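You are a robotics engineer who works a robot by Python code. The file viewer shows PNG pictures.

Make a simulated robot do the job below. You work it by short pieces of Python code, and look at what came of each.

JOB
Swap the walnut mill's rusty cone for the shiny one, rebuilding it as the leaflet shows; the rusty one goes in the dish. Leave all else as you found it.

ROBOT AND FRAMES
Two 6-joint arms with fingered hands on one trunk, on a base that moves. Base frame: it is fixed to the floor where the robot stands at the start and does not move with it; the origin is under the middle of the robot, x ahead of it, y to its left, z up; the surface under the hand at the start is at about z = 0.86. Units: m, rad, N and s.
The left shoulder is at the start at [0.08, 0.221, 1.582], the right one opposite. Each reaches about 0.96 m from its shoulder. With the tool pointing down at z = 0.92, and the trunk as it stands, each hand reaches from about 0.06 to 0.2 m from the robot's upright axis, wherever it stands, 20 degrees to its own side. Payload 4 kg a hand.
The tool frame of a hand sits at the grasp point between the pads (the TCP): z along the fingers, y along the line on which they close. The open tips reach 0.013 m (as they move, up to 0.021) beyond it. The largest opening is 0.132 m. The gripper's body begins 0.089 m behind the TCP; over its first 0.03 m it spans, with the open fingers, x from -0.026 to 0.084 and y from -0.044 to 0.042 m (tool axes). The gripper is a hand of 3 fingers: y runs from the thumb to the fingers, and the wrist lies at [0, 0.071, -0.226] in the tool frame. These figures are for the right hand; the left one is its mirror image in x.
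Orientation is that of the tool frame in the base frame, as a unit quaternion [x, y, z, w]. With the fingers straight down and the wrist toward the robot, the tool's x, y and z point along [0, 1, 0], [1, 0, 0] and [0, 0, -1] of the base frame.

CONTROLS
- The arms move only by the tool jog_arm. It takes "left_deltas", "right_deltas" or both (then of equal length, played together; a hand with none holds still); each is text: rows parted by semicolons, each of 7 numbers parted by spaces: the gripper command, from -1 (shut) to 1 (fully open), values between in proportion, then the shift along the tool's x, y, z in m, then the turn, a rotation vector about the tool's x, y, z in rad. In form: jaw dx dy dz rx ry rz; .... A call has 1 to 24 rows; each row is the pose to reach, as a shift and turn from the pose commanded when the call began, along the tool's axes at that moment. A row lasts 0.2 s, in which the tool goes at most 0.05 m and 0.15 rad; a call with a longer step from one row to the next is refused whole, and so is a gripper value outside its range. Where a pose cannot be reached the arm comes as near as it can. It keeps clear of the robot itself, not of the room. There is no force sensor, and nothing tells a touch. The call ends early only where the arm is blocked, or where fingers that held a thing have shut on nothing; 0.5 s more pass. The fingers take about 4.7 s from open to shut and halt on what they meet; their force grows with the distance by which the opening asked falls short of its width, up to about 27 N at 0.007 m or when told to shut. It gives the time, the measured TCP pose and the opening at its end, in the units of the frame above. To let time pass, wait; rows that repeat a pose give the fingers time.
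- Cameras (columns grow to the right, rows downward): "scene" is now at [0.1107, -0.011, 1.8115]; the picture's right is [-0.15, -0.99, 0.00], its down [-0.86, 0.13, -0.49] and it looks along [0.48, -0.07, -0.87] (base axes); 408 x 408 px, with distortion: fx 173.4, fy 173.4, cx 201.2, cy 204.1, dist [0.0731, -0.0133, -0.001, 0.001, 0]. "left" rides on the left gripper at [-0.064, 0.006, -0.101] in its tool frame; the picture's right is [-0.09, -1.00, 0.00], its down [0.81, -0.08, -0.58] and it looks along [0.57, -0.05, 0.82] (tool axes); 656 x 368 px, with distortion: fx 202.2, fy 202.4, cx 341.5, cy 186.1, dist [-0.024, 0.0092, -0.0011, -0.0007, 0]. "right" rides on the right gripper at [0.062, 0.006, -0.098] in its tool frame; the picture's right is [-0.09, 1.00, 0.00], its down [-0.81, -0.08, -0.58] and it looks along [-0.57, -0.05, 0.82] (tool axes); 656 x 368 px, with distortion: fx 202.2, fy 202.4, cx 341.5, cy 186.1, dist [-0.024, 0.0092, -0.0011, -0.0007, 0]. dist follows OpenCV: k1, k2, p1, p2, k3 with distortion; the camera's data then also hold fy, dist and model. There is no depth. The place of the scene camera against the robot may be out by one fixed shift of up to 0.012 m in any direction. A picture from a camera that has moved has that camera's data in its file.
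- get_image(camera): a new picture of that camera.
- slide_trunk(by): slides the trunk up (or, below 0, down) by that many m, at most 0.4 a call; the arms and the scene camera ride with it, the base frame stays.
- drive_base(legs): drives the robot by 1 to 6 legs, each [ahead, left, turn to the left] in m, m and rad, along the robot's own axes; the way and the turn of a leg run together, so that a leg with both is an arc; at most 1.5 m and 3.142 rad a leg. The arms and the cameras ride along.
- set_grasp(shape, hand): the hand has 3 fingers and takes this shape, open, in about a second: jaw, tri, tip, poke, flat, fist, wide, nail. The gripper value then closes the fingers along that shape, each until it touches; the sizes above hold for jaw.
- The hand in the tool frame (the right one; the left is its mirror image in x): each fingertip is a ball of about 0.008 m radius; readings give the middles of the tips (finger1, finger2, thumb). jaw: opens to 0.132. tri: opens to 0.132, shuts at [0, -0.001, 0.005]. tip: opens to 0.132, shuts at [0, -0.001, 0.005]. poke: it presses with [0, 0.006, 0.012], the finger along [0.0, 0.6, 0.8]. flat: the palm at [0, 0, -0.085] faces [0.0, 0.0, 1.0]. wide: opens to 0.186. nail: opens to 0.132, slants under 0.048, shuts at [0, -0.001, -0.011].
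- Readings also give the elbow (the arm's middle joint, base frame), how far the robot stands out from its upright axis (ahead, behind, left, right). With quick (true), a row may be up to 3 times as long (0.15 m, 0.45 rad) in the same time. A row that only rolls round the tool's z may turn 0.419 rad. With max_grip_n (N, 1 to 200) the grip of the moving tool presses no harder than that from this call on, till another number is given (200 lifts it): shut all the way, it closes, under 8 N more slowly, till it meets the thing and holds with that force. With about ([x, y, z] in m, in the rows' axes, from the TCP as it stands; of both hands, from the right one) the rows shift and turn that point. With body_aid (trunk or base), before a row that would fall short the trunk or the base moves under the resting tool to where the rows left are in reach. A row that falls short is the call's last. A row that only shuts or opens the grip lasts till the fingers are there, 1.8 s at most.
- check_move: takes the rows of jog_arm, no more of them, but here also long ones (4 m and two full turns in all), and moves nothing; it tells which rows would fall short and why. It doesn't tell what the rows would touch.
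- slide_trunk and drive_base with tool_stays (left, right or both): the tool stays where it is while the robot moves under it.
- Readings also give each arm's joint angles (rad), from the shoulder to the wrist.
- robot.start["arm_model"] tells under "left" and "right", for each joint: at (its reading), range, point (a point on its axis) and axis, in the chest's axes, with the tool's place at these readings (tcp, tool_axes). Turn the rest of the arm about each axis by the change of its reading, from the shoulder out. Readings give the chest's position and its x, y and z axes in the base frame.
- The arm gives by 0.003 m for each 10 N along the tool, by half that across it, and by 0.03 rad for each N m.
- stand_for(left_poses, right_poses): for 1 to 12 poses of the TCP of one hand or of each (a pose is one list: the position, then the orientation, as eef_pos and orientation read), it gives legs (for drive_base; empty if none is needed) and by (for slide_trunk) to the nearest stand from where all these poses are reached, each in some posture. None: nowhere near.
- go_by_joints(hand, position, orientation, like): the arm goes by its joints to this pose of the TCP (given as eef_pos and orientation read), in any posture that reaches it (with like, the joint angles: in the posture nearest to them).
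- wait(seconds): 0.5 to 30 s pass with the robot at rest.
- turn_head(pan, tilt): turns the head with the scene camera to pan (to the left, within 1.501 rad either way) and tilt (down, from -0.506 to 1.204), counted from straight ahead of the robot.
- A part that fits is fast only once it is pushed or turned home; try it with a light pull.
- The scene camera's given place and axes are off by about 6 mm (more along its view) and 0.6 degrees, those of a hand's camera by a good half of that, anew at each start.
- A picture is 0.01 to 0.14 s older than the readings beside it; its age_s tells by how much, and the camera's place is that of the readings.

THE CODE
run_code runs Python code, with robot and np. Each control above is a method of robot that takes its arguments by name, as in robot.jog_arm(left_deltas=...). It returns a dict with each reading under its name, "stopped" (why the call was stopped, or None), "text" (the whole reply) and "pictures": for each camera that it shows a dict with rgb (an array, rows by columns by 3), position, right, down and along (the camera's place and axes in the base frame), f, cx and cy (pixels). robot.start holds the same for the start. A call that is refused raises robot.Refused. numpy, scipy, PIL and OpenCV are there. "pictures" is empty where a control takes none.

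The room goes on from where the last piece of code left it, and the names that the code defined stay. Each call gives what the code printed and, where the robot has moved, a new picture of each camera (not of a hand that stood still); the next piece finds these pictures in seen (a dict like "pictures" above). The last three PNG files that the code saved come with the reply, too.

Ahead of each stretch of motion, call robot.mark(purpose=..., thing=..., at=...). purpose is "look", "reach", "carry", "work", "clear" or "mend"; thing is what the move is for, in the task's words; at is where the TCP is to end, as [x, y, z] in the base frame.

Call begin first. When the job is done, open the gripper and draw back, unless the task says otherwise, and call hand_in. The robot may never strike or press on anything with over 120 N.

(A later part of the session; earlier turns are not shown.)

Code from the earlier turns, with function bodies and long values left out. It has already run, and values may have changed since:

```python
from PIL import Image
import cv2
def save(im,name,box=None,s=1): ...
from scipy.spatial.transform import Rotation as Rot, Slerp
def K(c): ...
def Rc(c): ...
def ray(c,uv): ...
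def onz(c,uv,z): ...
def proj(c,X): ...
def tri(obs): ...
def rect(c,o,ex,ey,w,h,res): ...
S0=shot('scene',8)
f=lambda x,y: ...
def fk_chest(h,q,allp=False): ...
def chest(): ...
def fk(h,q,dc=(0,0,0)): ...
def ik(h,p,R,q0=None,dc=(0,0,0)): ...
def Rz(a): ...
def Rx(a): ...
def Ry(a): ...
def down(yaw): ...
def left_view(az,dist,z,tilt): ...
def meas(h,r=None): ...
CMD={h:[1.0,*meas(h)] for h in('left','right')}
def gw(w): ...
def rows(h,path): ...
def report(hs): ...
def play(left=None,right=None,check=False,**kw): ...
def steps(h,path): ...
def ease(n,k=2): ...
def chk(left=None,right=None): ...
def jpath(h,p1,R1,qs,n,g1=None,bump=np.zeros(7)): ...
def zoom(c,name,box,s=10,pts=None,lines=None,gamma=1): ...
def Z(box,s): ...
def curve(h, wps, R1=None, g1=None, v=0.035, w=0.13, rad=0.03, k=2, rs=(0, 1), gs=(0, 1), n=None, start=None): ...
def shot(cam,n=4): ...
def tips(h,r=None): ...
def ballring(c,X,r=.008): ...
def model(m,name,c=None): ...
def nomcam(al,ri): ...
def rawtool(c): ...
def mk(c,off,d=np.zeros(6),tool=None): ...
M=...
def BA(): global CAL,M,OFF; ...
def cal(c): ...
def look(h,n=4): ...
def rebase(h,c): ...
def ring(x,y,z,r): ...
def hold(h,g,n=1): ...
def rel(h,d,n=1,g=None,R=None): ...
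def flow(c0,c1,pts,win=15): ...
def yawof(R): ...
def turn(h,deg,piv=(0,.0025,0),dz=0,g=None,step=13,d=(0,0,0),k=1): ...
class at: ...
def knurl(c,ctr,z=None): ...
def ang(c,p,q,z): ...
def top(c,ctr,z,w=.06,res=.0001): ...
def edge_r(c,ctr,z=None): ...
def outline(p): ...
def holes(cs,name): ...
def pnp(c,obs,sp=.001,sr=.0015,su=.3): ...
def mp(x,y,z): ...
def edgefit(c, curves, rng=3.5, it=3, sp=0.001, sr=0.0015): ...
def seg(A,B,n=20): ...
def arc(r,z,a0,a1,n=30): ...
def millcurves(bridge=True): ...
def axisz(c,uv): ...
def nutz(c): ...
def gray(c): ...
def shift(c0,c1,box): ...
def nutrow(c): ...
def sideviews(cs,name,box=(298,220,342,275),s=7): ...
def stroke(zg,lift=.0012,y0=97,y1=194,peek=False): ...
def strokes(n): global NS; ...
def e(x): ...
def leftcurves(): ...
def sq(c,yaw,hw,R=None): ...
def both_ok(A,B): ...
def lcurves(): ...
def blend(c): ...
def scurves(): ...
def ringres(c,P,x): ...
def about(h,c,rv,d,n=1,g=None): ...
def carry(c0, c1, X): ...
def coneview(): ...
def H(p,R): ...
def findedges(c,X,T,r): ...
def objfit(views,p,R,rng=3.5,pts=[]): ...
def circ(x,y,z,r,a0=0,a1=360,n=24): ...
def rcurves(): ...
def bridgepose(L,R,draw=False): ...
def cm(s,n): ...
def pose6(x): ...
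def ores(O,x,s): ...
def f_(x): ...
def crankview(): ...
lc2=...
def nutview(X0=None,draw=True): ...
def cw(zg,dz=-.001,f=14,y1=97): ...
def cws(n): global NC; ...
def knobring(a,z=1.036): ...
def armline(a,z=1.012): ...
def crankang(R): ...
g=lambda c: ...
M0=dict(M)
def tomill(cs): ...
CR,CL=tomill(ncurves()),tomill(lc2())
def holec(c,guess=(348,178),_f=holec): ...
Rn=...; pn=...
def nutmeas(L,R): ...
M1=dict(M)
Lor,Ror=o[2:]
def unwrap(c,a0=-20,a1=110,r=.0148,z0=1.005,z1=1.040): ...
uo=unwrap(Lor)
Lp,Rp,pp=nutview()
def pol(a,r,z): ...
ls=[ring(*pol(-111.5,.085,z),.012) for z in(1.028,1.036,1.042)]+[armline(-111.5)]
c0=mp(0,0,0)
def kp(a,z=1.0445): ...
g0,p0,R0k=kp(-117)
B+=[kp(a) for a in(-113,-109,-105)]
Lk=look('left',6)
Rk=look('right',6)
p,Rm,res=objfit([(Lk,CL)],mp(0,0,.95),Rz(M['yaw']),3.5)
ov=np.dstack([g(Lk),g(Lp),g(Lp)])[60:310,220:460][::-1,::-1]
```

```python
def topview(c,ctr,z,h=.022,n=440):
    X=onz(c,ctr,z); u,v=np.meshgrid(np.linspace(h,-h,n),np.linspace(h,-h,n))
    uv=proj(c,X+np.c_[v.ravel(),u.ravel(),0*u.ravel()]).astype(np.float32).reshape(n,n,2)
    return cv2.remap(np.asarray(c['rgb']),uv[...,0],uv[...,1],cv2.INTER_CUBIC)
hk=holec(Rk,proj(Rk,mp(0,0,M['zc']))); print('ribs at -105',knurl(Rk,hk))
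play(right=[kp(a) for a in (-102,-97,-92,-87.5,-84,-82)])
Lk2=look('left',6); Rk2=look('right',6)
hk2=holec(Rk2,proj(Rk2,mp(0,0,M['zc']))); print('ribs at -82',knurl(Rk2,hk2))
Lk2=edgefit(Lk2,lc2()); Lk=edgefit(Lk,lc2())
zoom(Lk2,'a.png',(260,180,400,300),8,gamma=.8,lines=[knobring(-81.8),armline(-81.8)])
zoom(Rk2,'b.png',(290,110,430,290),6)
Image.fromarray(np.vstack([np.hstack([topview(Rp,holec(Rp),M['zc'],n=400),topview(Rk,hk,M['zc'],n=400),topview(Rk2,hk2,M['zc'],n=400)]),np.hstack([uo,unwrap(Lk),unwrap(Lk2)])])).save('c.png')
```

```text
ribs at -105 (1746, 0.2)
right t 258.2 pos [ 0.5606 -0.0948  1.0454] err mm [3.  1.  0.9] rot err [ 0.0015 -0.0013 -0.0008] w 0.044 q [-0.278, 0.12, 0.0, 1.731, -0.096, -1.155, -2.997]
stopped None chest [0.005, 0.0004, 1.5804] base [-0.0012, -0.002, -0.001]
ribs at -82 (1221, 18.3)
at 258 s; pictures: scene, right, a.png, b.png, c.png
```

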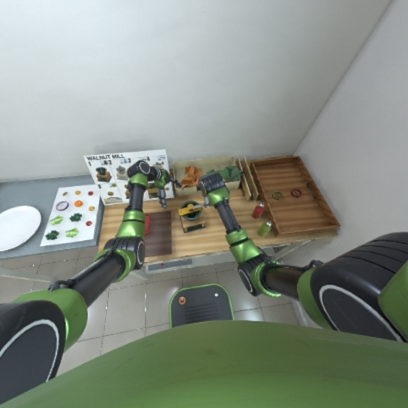

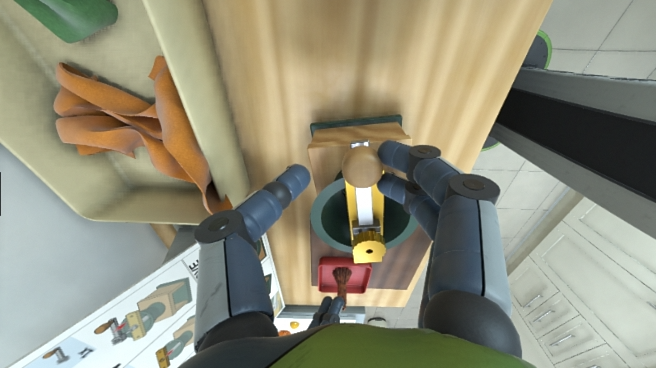

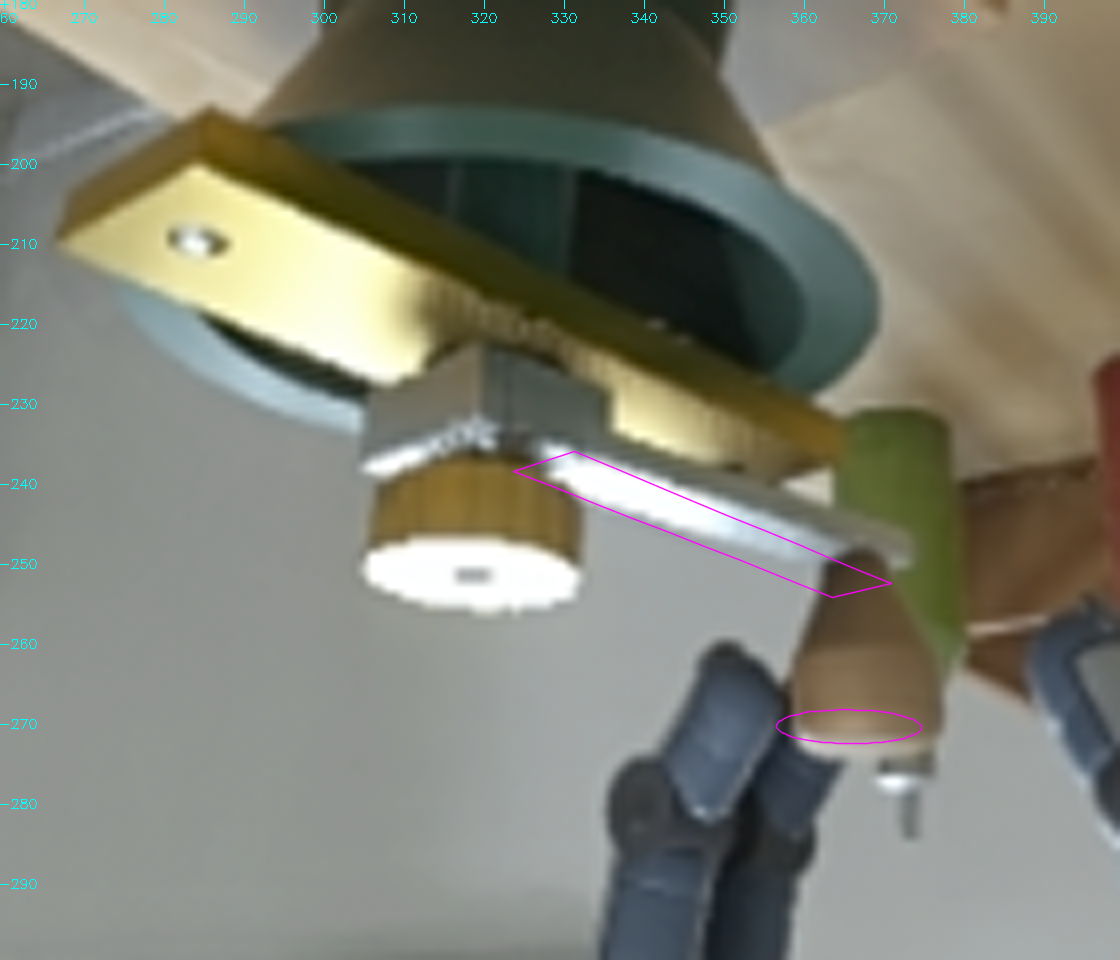

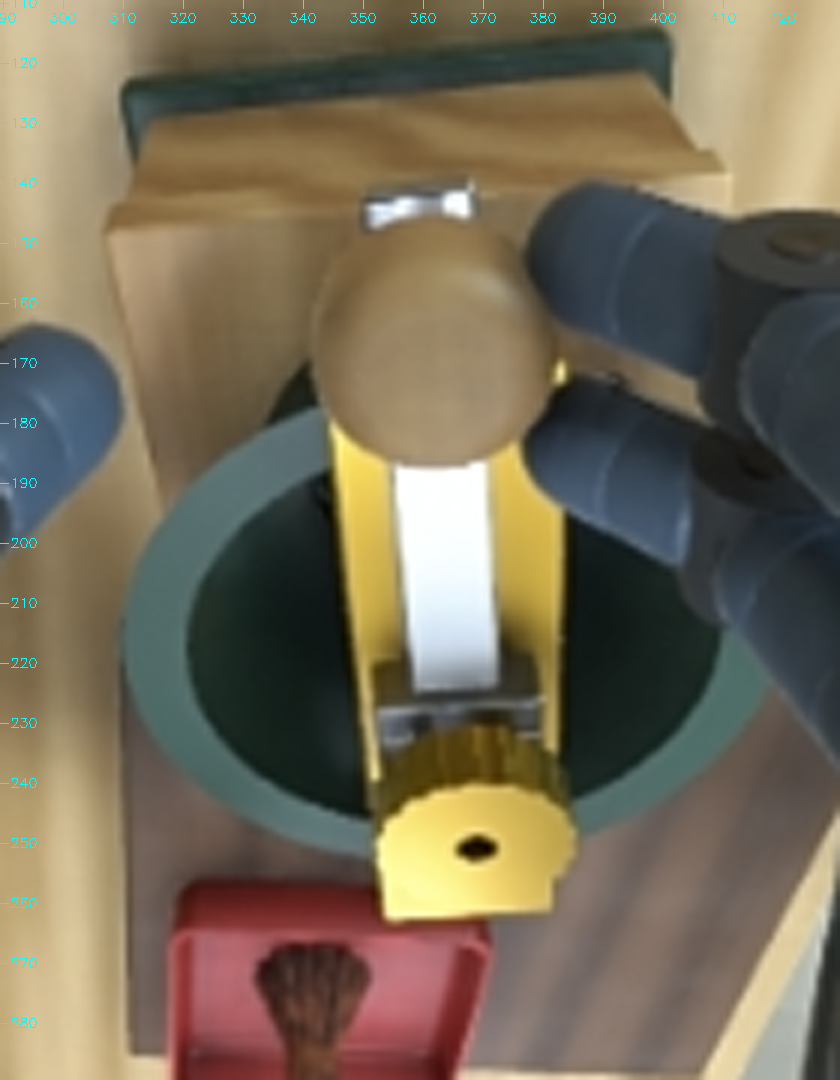

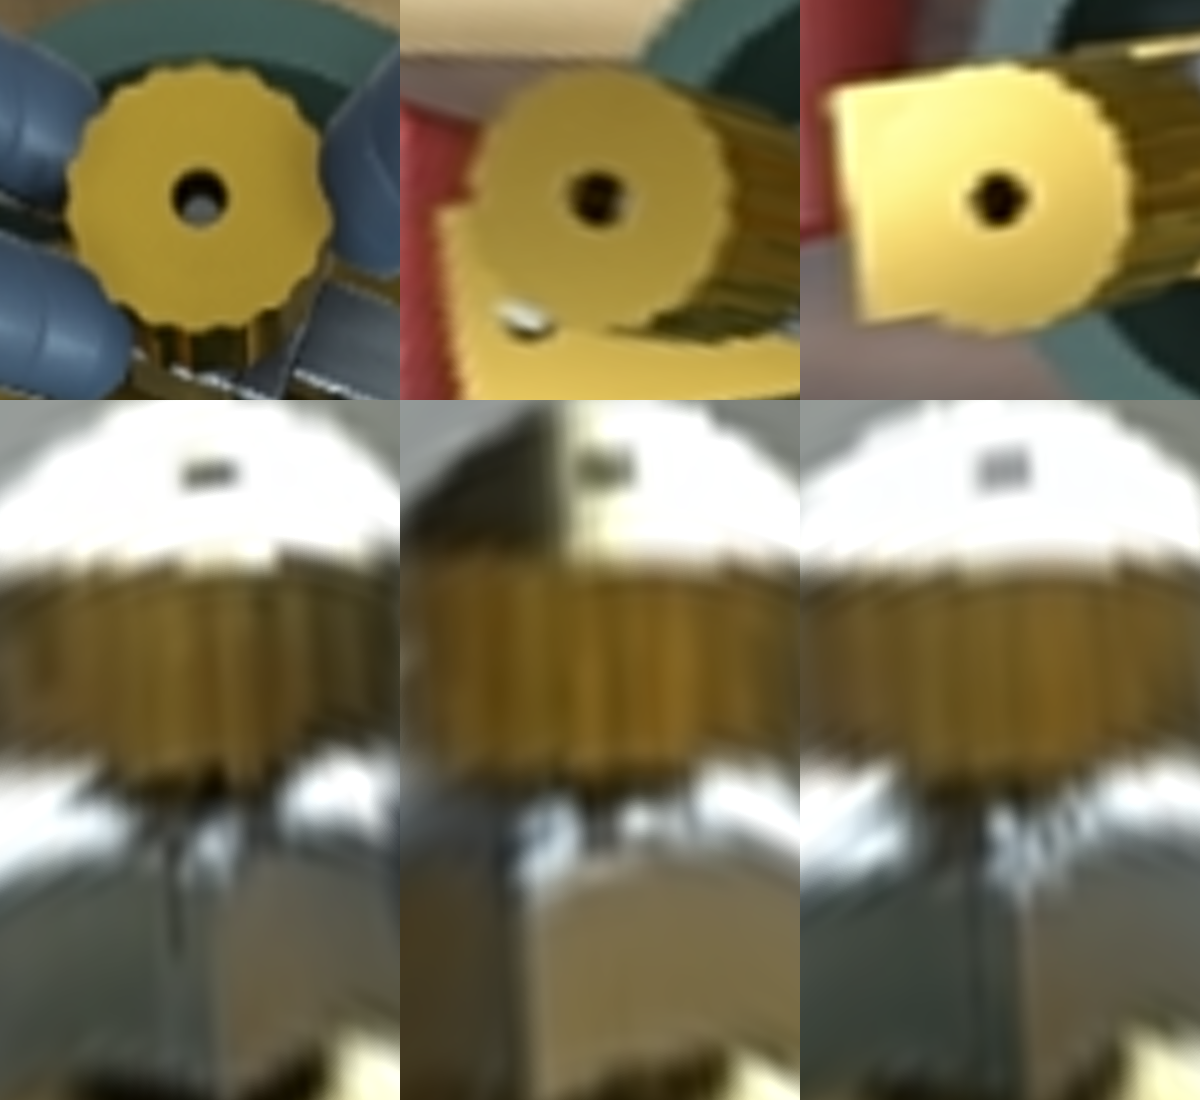

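```python
def ribphase(c,ctr,arcs,z=None):
    z=z or M['zc']; X=onz(c,ctr,z); im=np.asarray(c['rgb']).astype(np.float32); G=im[...,0]
    A=[];b=[]
    for k,(a0,a1) in enumerate(arcs):
        t=np.radians(np.arange(a0,a1,1.)); rr=np.arange(.0125,.0171,.0001); P=[]
        for r in rr:
            uv=proj(c,X+r*np.c_[np.cos(t),np.sin(t),0*t]).astype(np.float32); P.append(cv2.remap(G,uv[None,:,0],uv[None,:,1],cv2.INTER_CUBIC)[0])
        P=np.array(P); hi,lo=P[:3].mean(0),P[-3:].mean(0); e=((P-lo)/(hi-lo)).sum(0)*.1
        s=(t-t.mean()); B_=np.zeros((len(t),2+4*len(arcs))); B_[:,0]=np.cos(18*t);B_[:,1]=np.sin(18*t);B_[:,2+4*k:6+4*k]=np.c_[s*0+1,s,s*s,s**3]
        A.append(B_);b.append(e)
    A=np.vstack(A);b=np.concatenate(b);x=np.linalg.lstsq(A,b,rcond=None)[0]
    return round(float(np.hypot(*x[:2])),3),round(float(np.degrees(np.arctan2(x[1],x[0]))/18%20),1),round(float(np.std(A@x-b)),3)
Rk3=look('right',10); hk3=holec(Rk3,hk2)
print('before',ribphase(Rn,holec(Rn),[(-80,40)]),ribphase(Rn,holec(Rn),[(140,230)]))
print('-105',ribphase(Rk,hk,[(-170,-50)]),ribphase(Rk,hk,[(0,80)]))
print('-82',ribphase(Rk3,hk3,[(-145,-25)]),ribphase(Rk3,hk3,[(165,215)]),ribphase(Rk2,hk2,[(-145,-25)]))
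p,Rn_,res=objfit([(Lk2,[circ(0,0,0,.0146,-20,60,15),circ(0,0,0,.0146,180,290,15)])],pn,np.eye(3),2.5); print(((p-mp(0,0,M['zc']))*1e3).round(2),res)
print({k:robot.start[k] for k in('left_eef_pos','left_orientation','right_eef_pos','right_orientation')})
```

```text
before (0.35, 18.5, 0.163) (0.381, 17.6, 0.322)
-105 (1.003, 15.2, 3.681) (2.177, 11.6, 8.174)
-82 (0.201, 19.1, 0.142) (0.246, 17.7, 0.038) (0.2, 19.0, 0.143)
[ 0.45 -0.58  0.48] ([30], 0.09)
{'left_eef_pos': [0.7286, 0.2214, 1.0505], 'left_orientation': [0.685, 0.685, 0.175, 0.175], 'right_eef_pos': [0.6333, -0.2497, 1.005], 'right_orientation': [0.707, 0.707, -0.001, -0.001]}
at 258 s; pictures: none, as the robot has not moved
```

```python
s=CMD['right'][1]
B=curve('right',[s+[-.006,-.001,.012],s+[-.008,-.004,.05],(.50,-.23,1.14)],g1=1,rad=.03,gs=(.15,1),v=.028)
s=CMD['left'][1]
A=curve('left',[s+[-.005,.02,.05],(.56,.19,1.14)],rad=.04,n=len(B))
if both_ok(A,B):
    robot.mark(purpose="clear",thing="walnut mill",at=[.50,-.23,1.14])
    play(left=A,right=B,max_grip_n=200)
    Sf=shot('scene',6); Lf=look('left',6); Rf=look('right',6)
    crop=lambda c:cv2.resize(np.asarray(c['rgb'])[135:275,20:350],None,fx=4.5,fy=4.5,interpolation=cv2.INTER_CUBIC)
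    Image.fromarray(np.vstack([crop(S0),crop(Sf)])).save('a.png')
    Image.fromarray(np.asarray(Lf['rgb'])[::-1,::-1]).resize((1640,920),Image.BICUBIC).save('b.png')
    Image.fromarray(np.asarray(Rf['rgb'])[::-1,::-1]).resize((1640,920),Image.BICUBIC).save('c.png')
```

```text
9 right hand would fall short: row 3, 4, 5, 6, 7, 8, 9 (row 3: joint 6 at its end (1 is at the shoulder); short by 0.01 m and 0.017 rad; another posture of the arm reaches the last pose; with body_aid the robot looks for a place from which the rows are in reach)
left fingertips at the last pose, as now bent (base frame): [[0.511, 0.247, 1.131], [0.497, 0.229, 1.139], [0.618, 0.143, 1.136]]
right fingertips at the last pose, as now bent (base frame): [[0.475, -0.246, 1.135], [0.471, -0.222, 1.135], [0.533, -0.226, 1.136]]
at 258 s; pictures: scene
```

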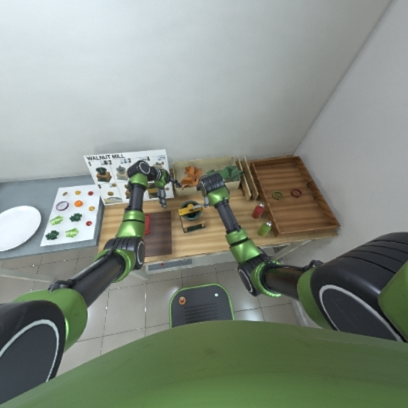

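```python
s=CMD['right'][1]
B=curve('right',[s+[-.006,-.001,.012],s+[-.008,-.004,.05],(.50,-.23,1.14)],R1=down(148),rs=(.12,1),g1=1,rad=.03,gs=(.15,1),v=.026)
s=CMD['left'][1]
A=curve('left',[s+[-.005,.02,.05],(.56,.19,1.14)],rad=.04,n=len(B))
if both_ok(A,B):
    robot.mark(purpose="clear",thing="walnut mill",at=[.50,-.23,1.14])
    play(left=A,right=B,max_grip_n=200)
    Sf=shot('scene',6); Lf=look('left',6); Rf=look('right',6)
    crop=lambda c:cv2.resize(np.asarray(c['rgb'])[135:275,20:350],None,fx=4.5,fy=4.5,interpolation=cv2.INTER_CUBIC)
    Image.fromarray(np.vstack([crop(S0),crop(Sf)])).save('a.png')
    Image.fromarray(np.asarray(Lf['rgb'])[::-1,::-1]).resize((1640,920),Image.BICUBIC).save('b.png')
    Image.fromarray(np.asarray(Rf['rgb'])[::-1,::-1]).resize((1640,920),Image.BICUBIC).save('c.png')
    print(Rf['st']['right_grip_width'])
```

```text
10 every row is in reach
left fingertips at the last pose, as now bent (base frame): [[0.511, 0.247, 1.131], [0.497, 0.229, 1.139], [0.618, 0.143, 1.136]]
right fingertips at the last pose, as now bent (base frame): [[0.471, -0.224, 1.135], [0.484, -0.204, 1.135], [0.529, -0.246, 1.136]]
left t 260.7 pos [0.5623 0.1919 1.1395] err mm [ 2.3  1.9 -0.5] rot err [-0.0088 -0.0107 -0.0023] w 0.132 q [0.159, 0.323, 0.0, 1.698, 0.726, -1.681, 2.625]
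right t 260.7 pos [ 0.5019 -0.2289  1.1387] err mm [ 1.9  1.1 -1.3] rot err [ 0.0064 -0.0033  0.0027] w 0.1316 q [-0.073, 0.04, 0.0, 2.117, -0.382, -1.557, -2.625]
stopped None chest [0.0045, 0.0007, 1.5804] base [-0.0012, -0.002, -0.001]
0.1316
at 261 s; pictures: scene, right, left, a.png, b.png, c.png
```

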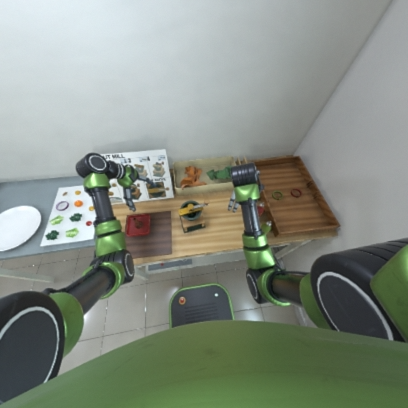

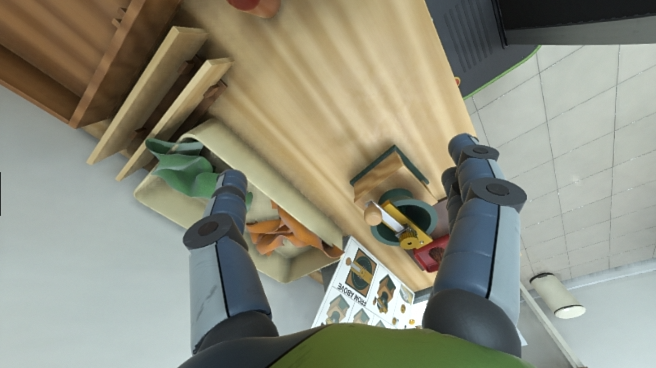

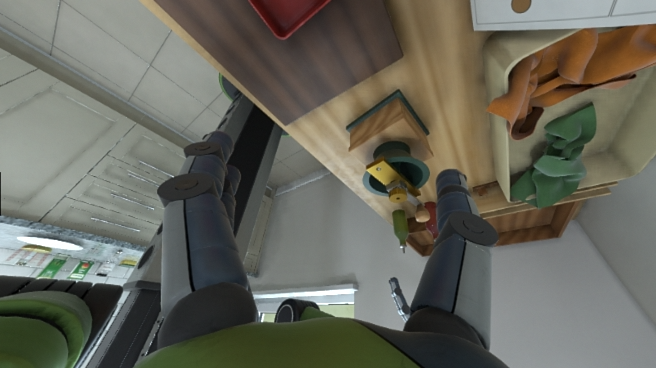

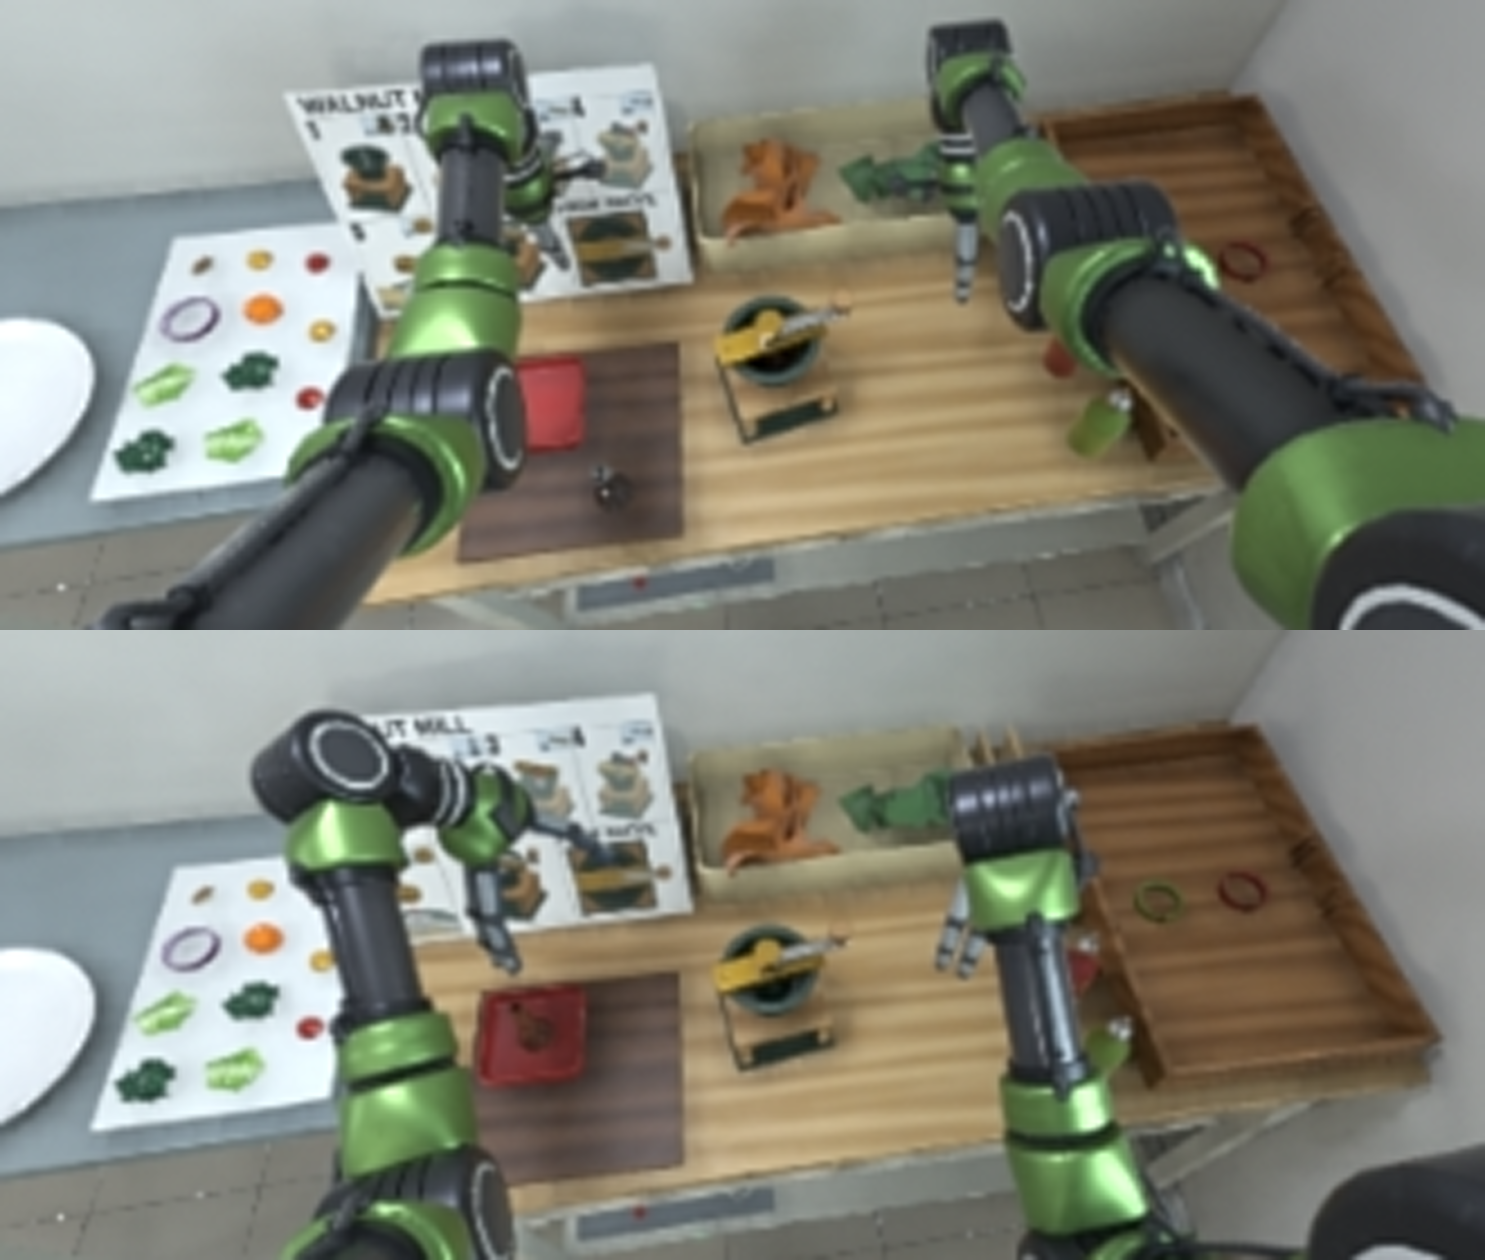

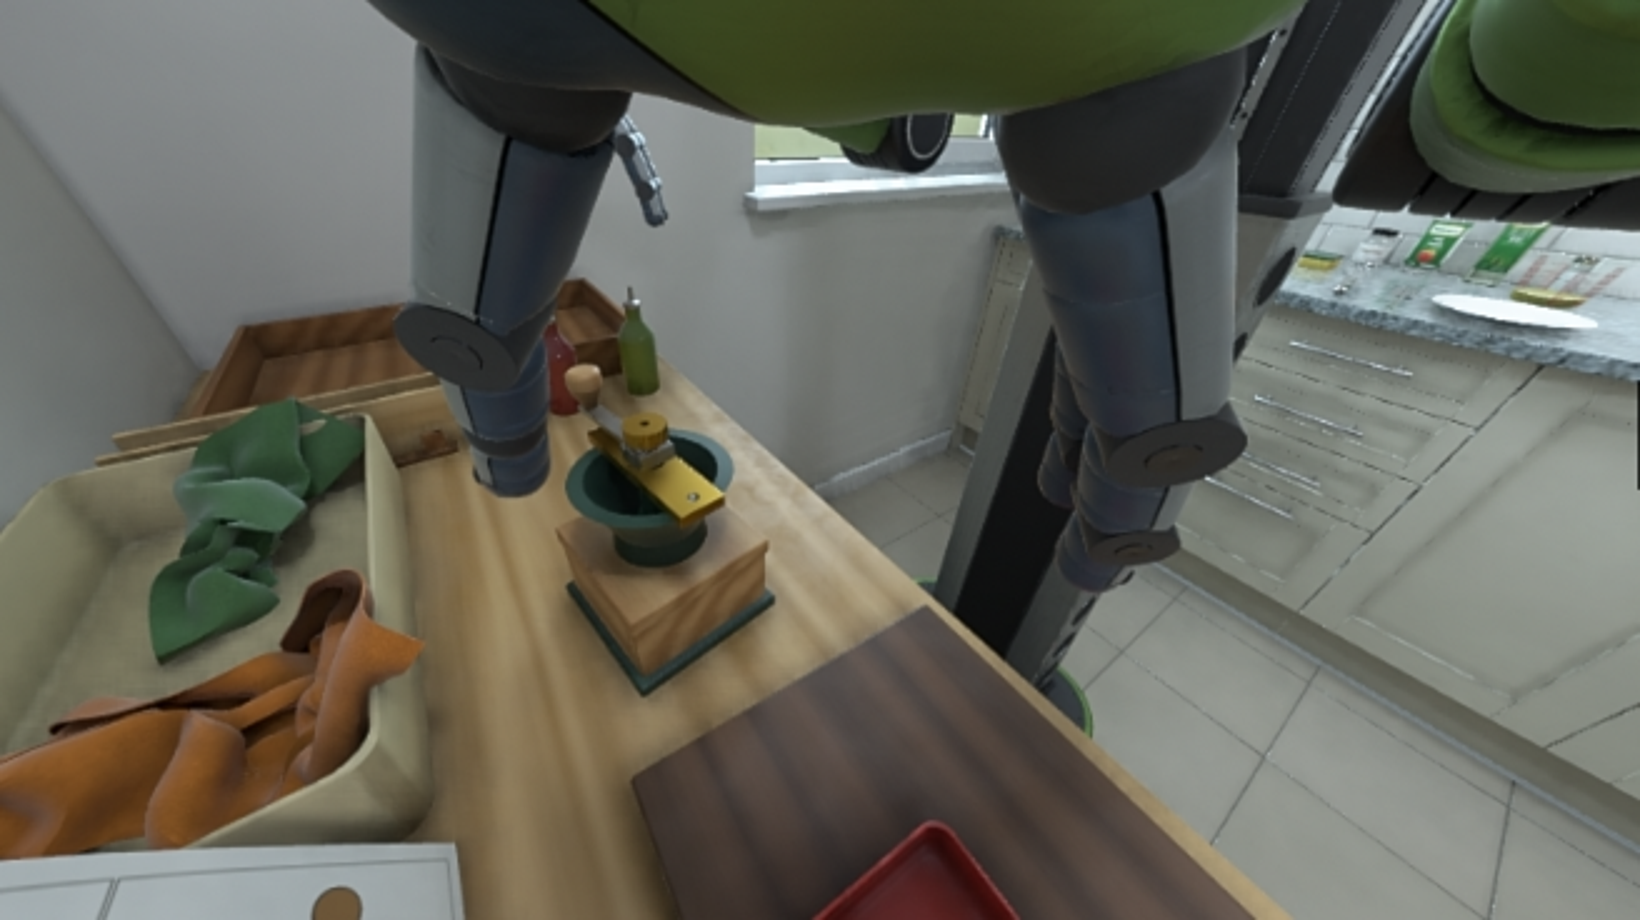

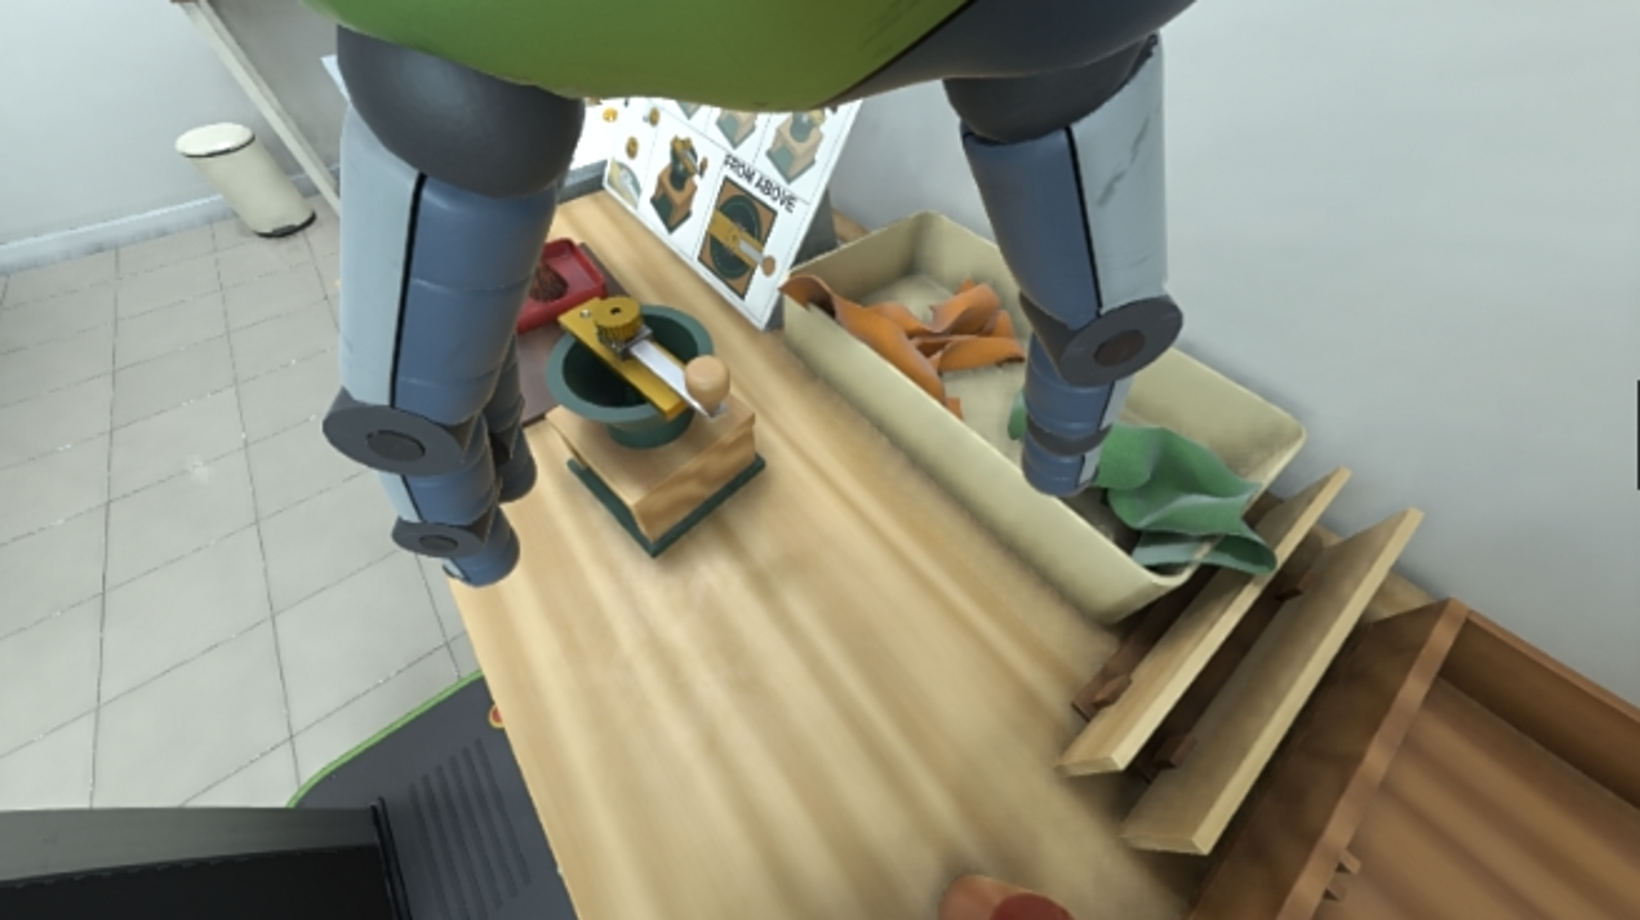

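Request:
hand_in()

```text
Handed in.
```

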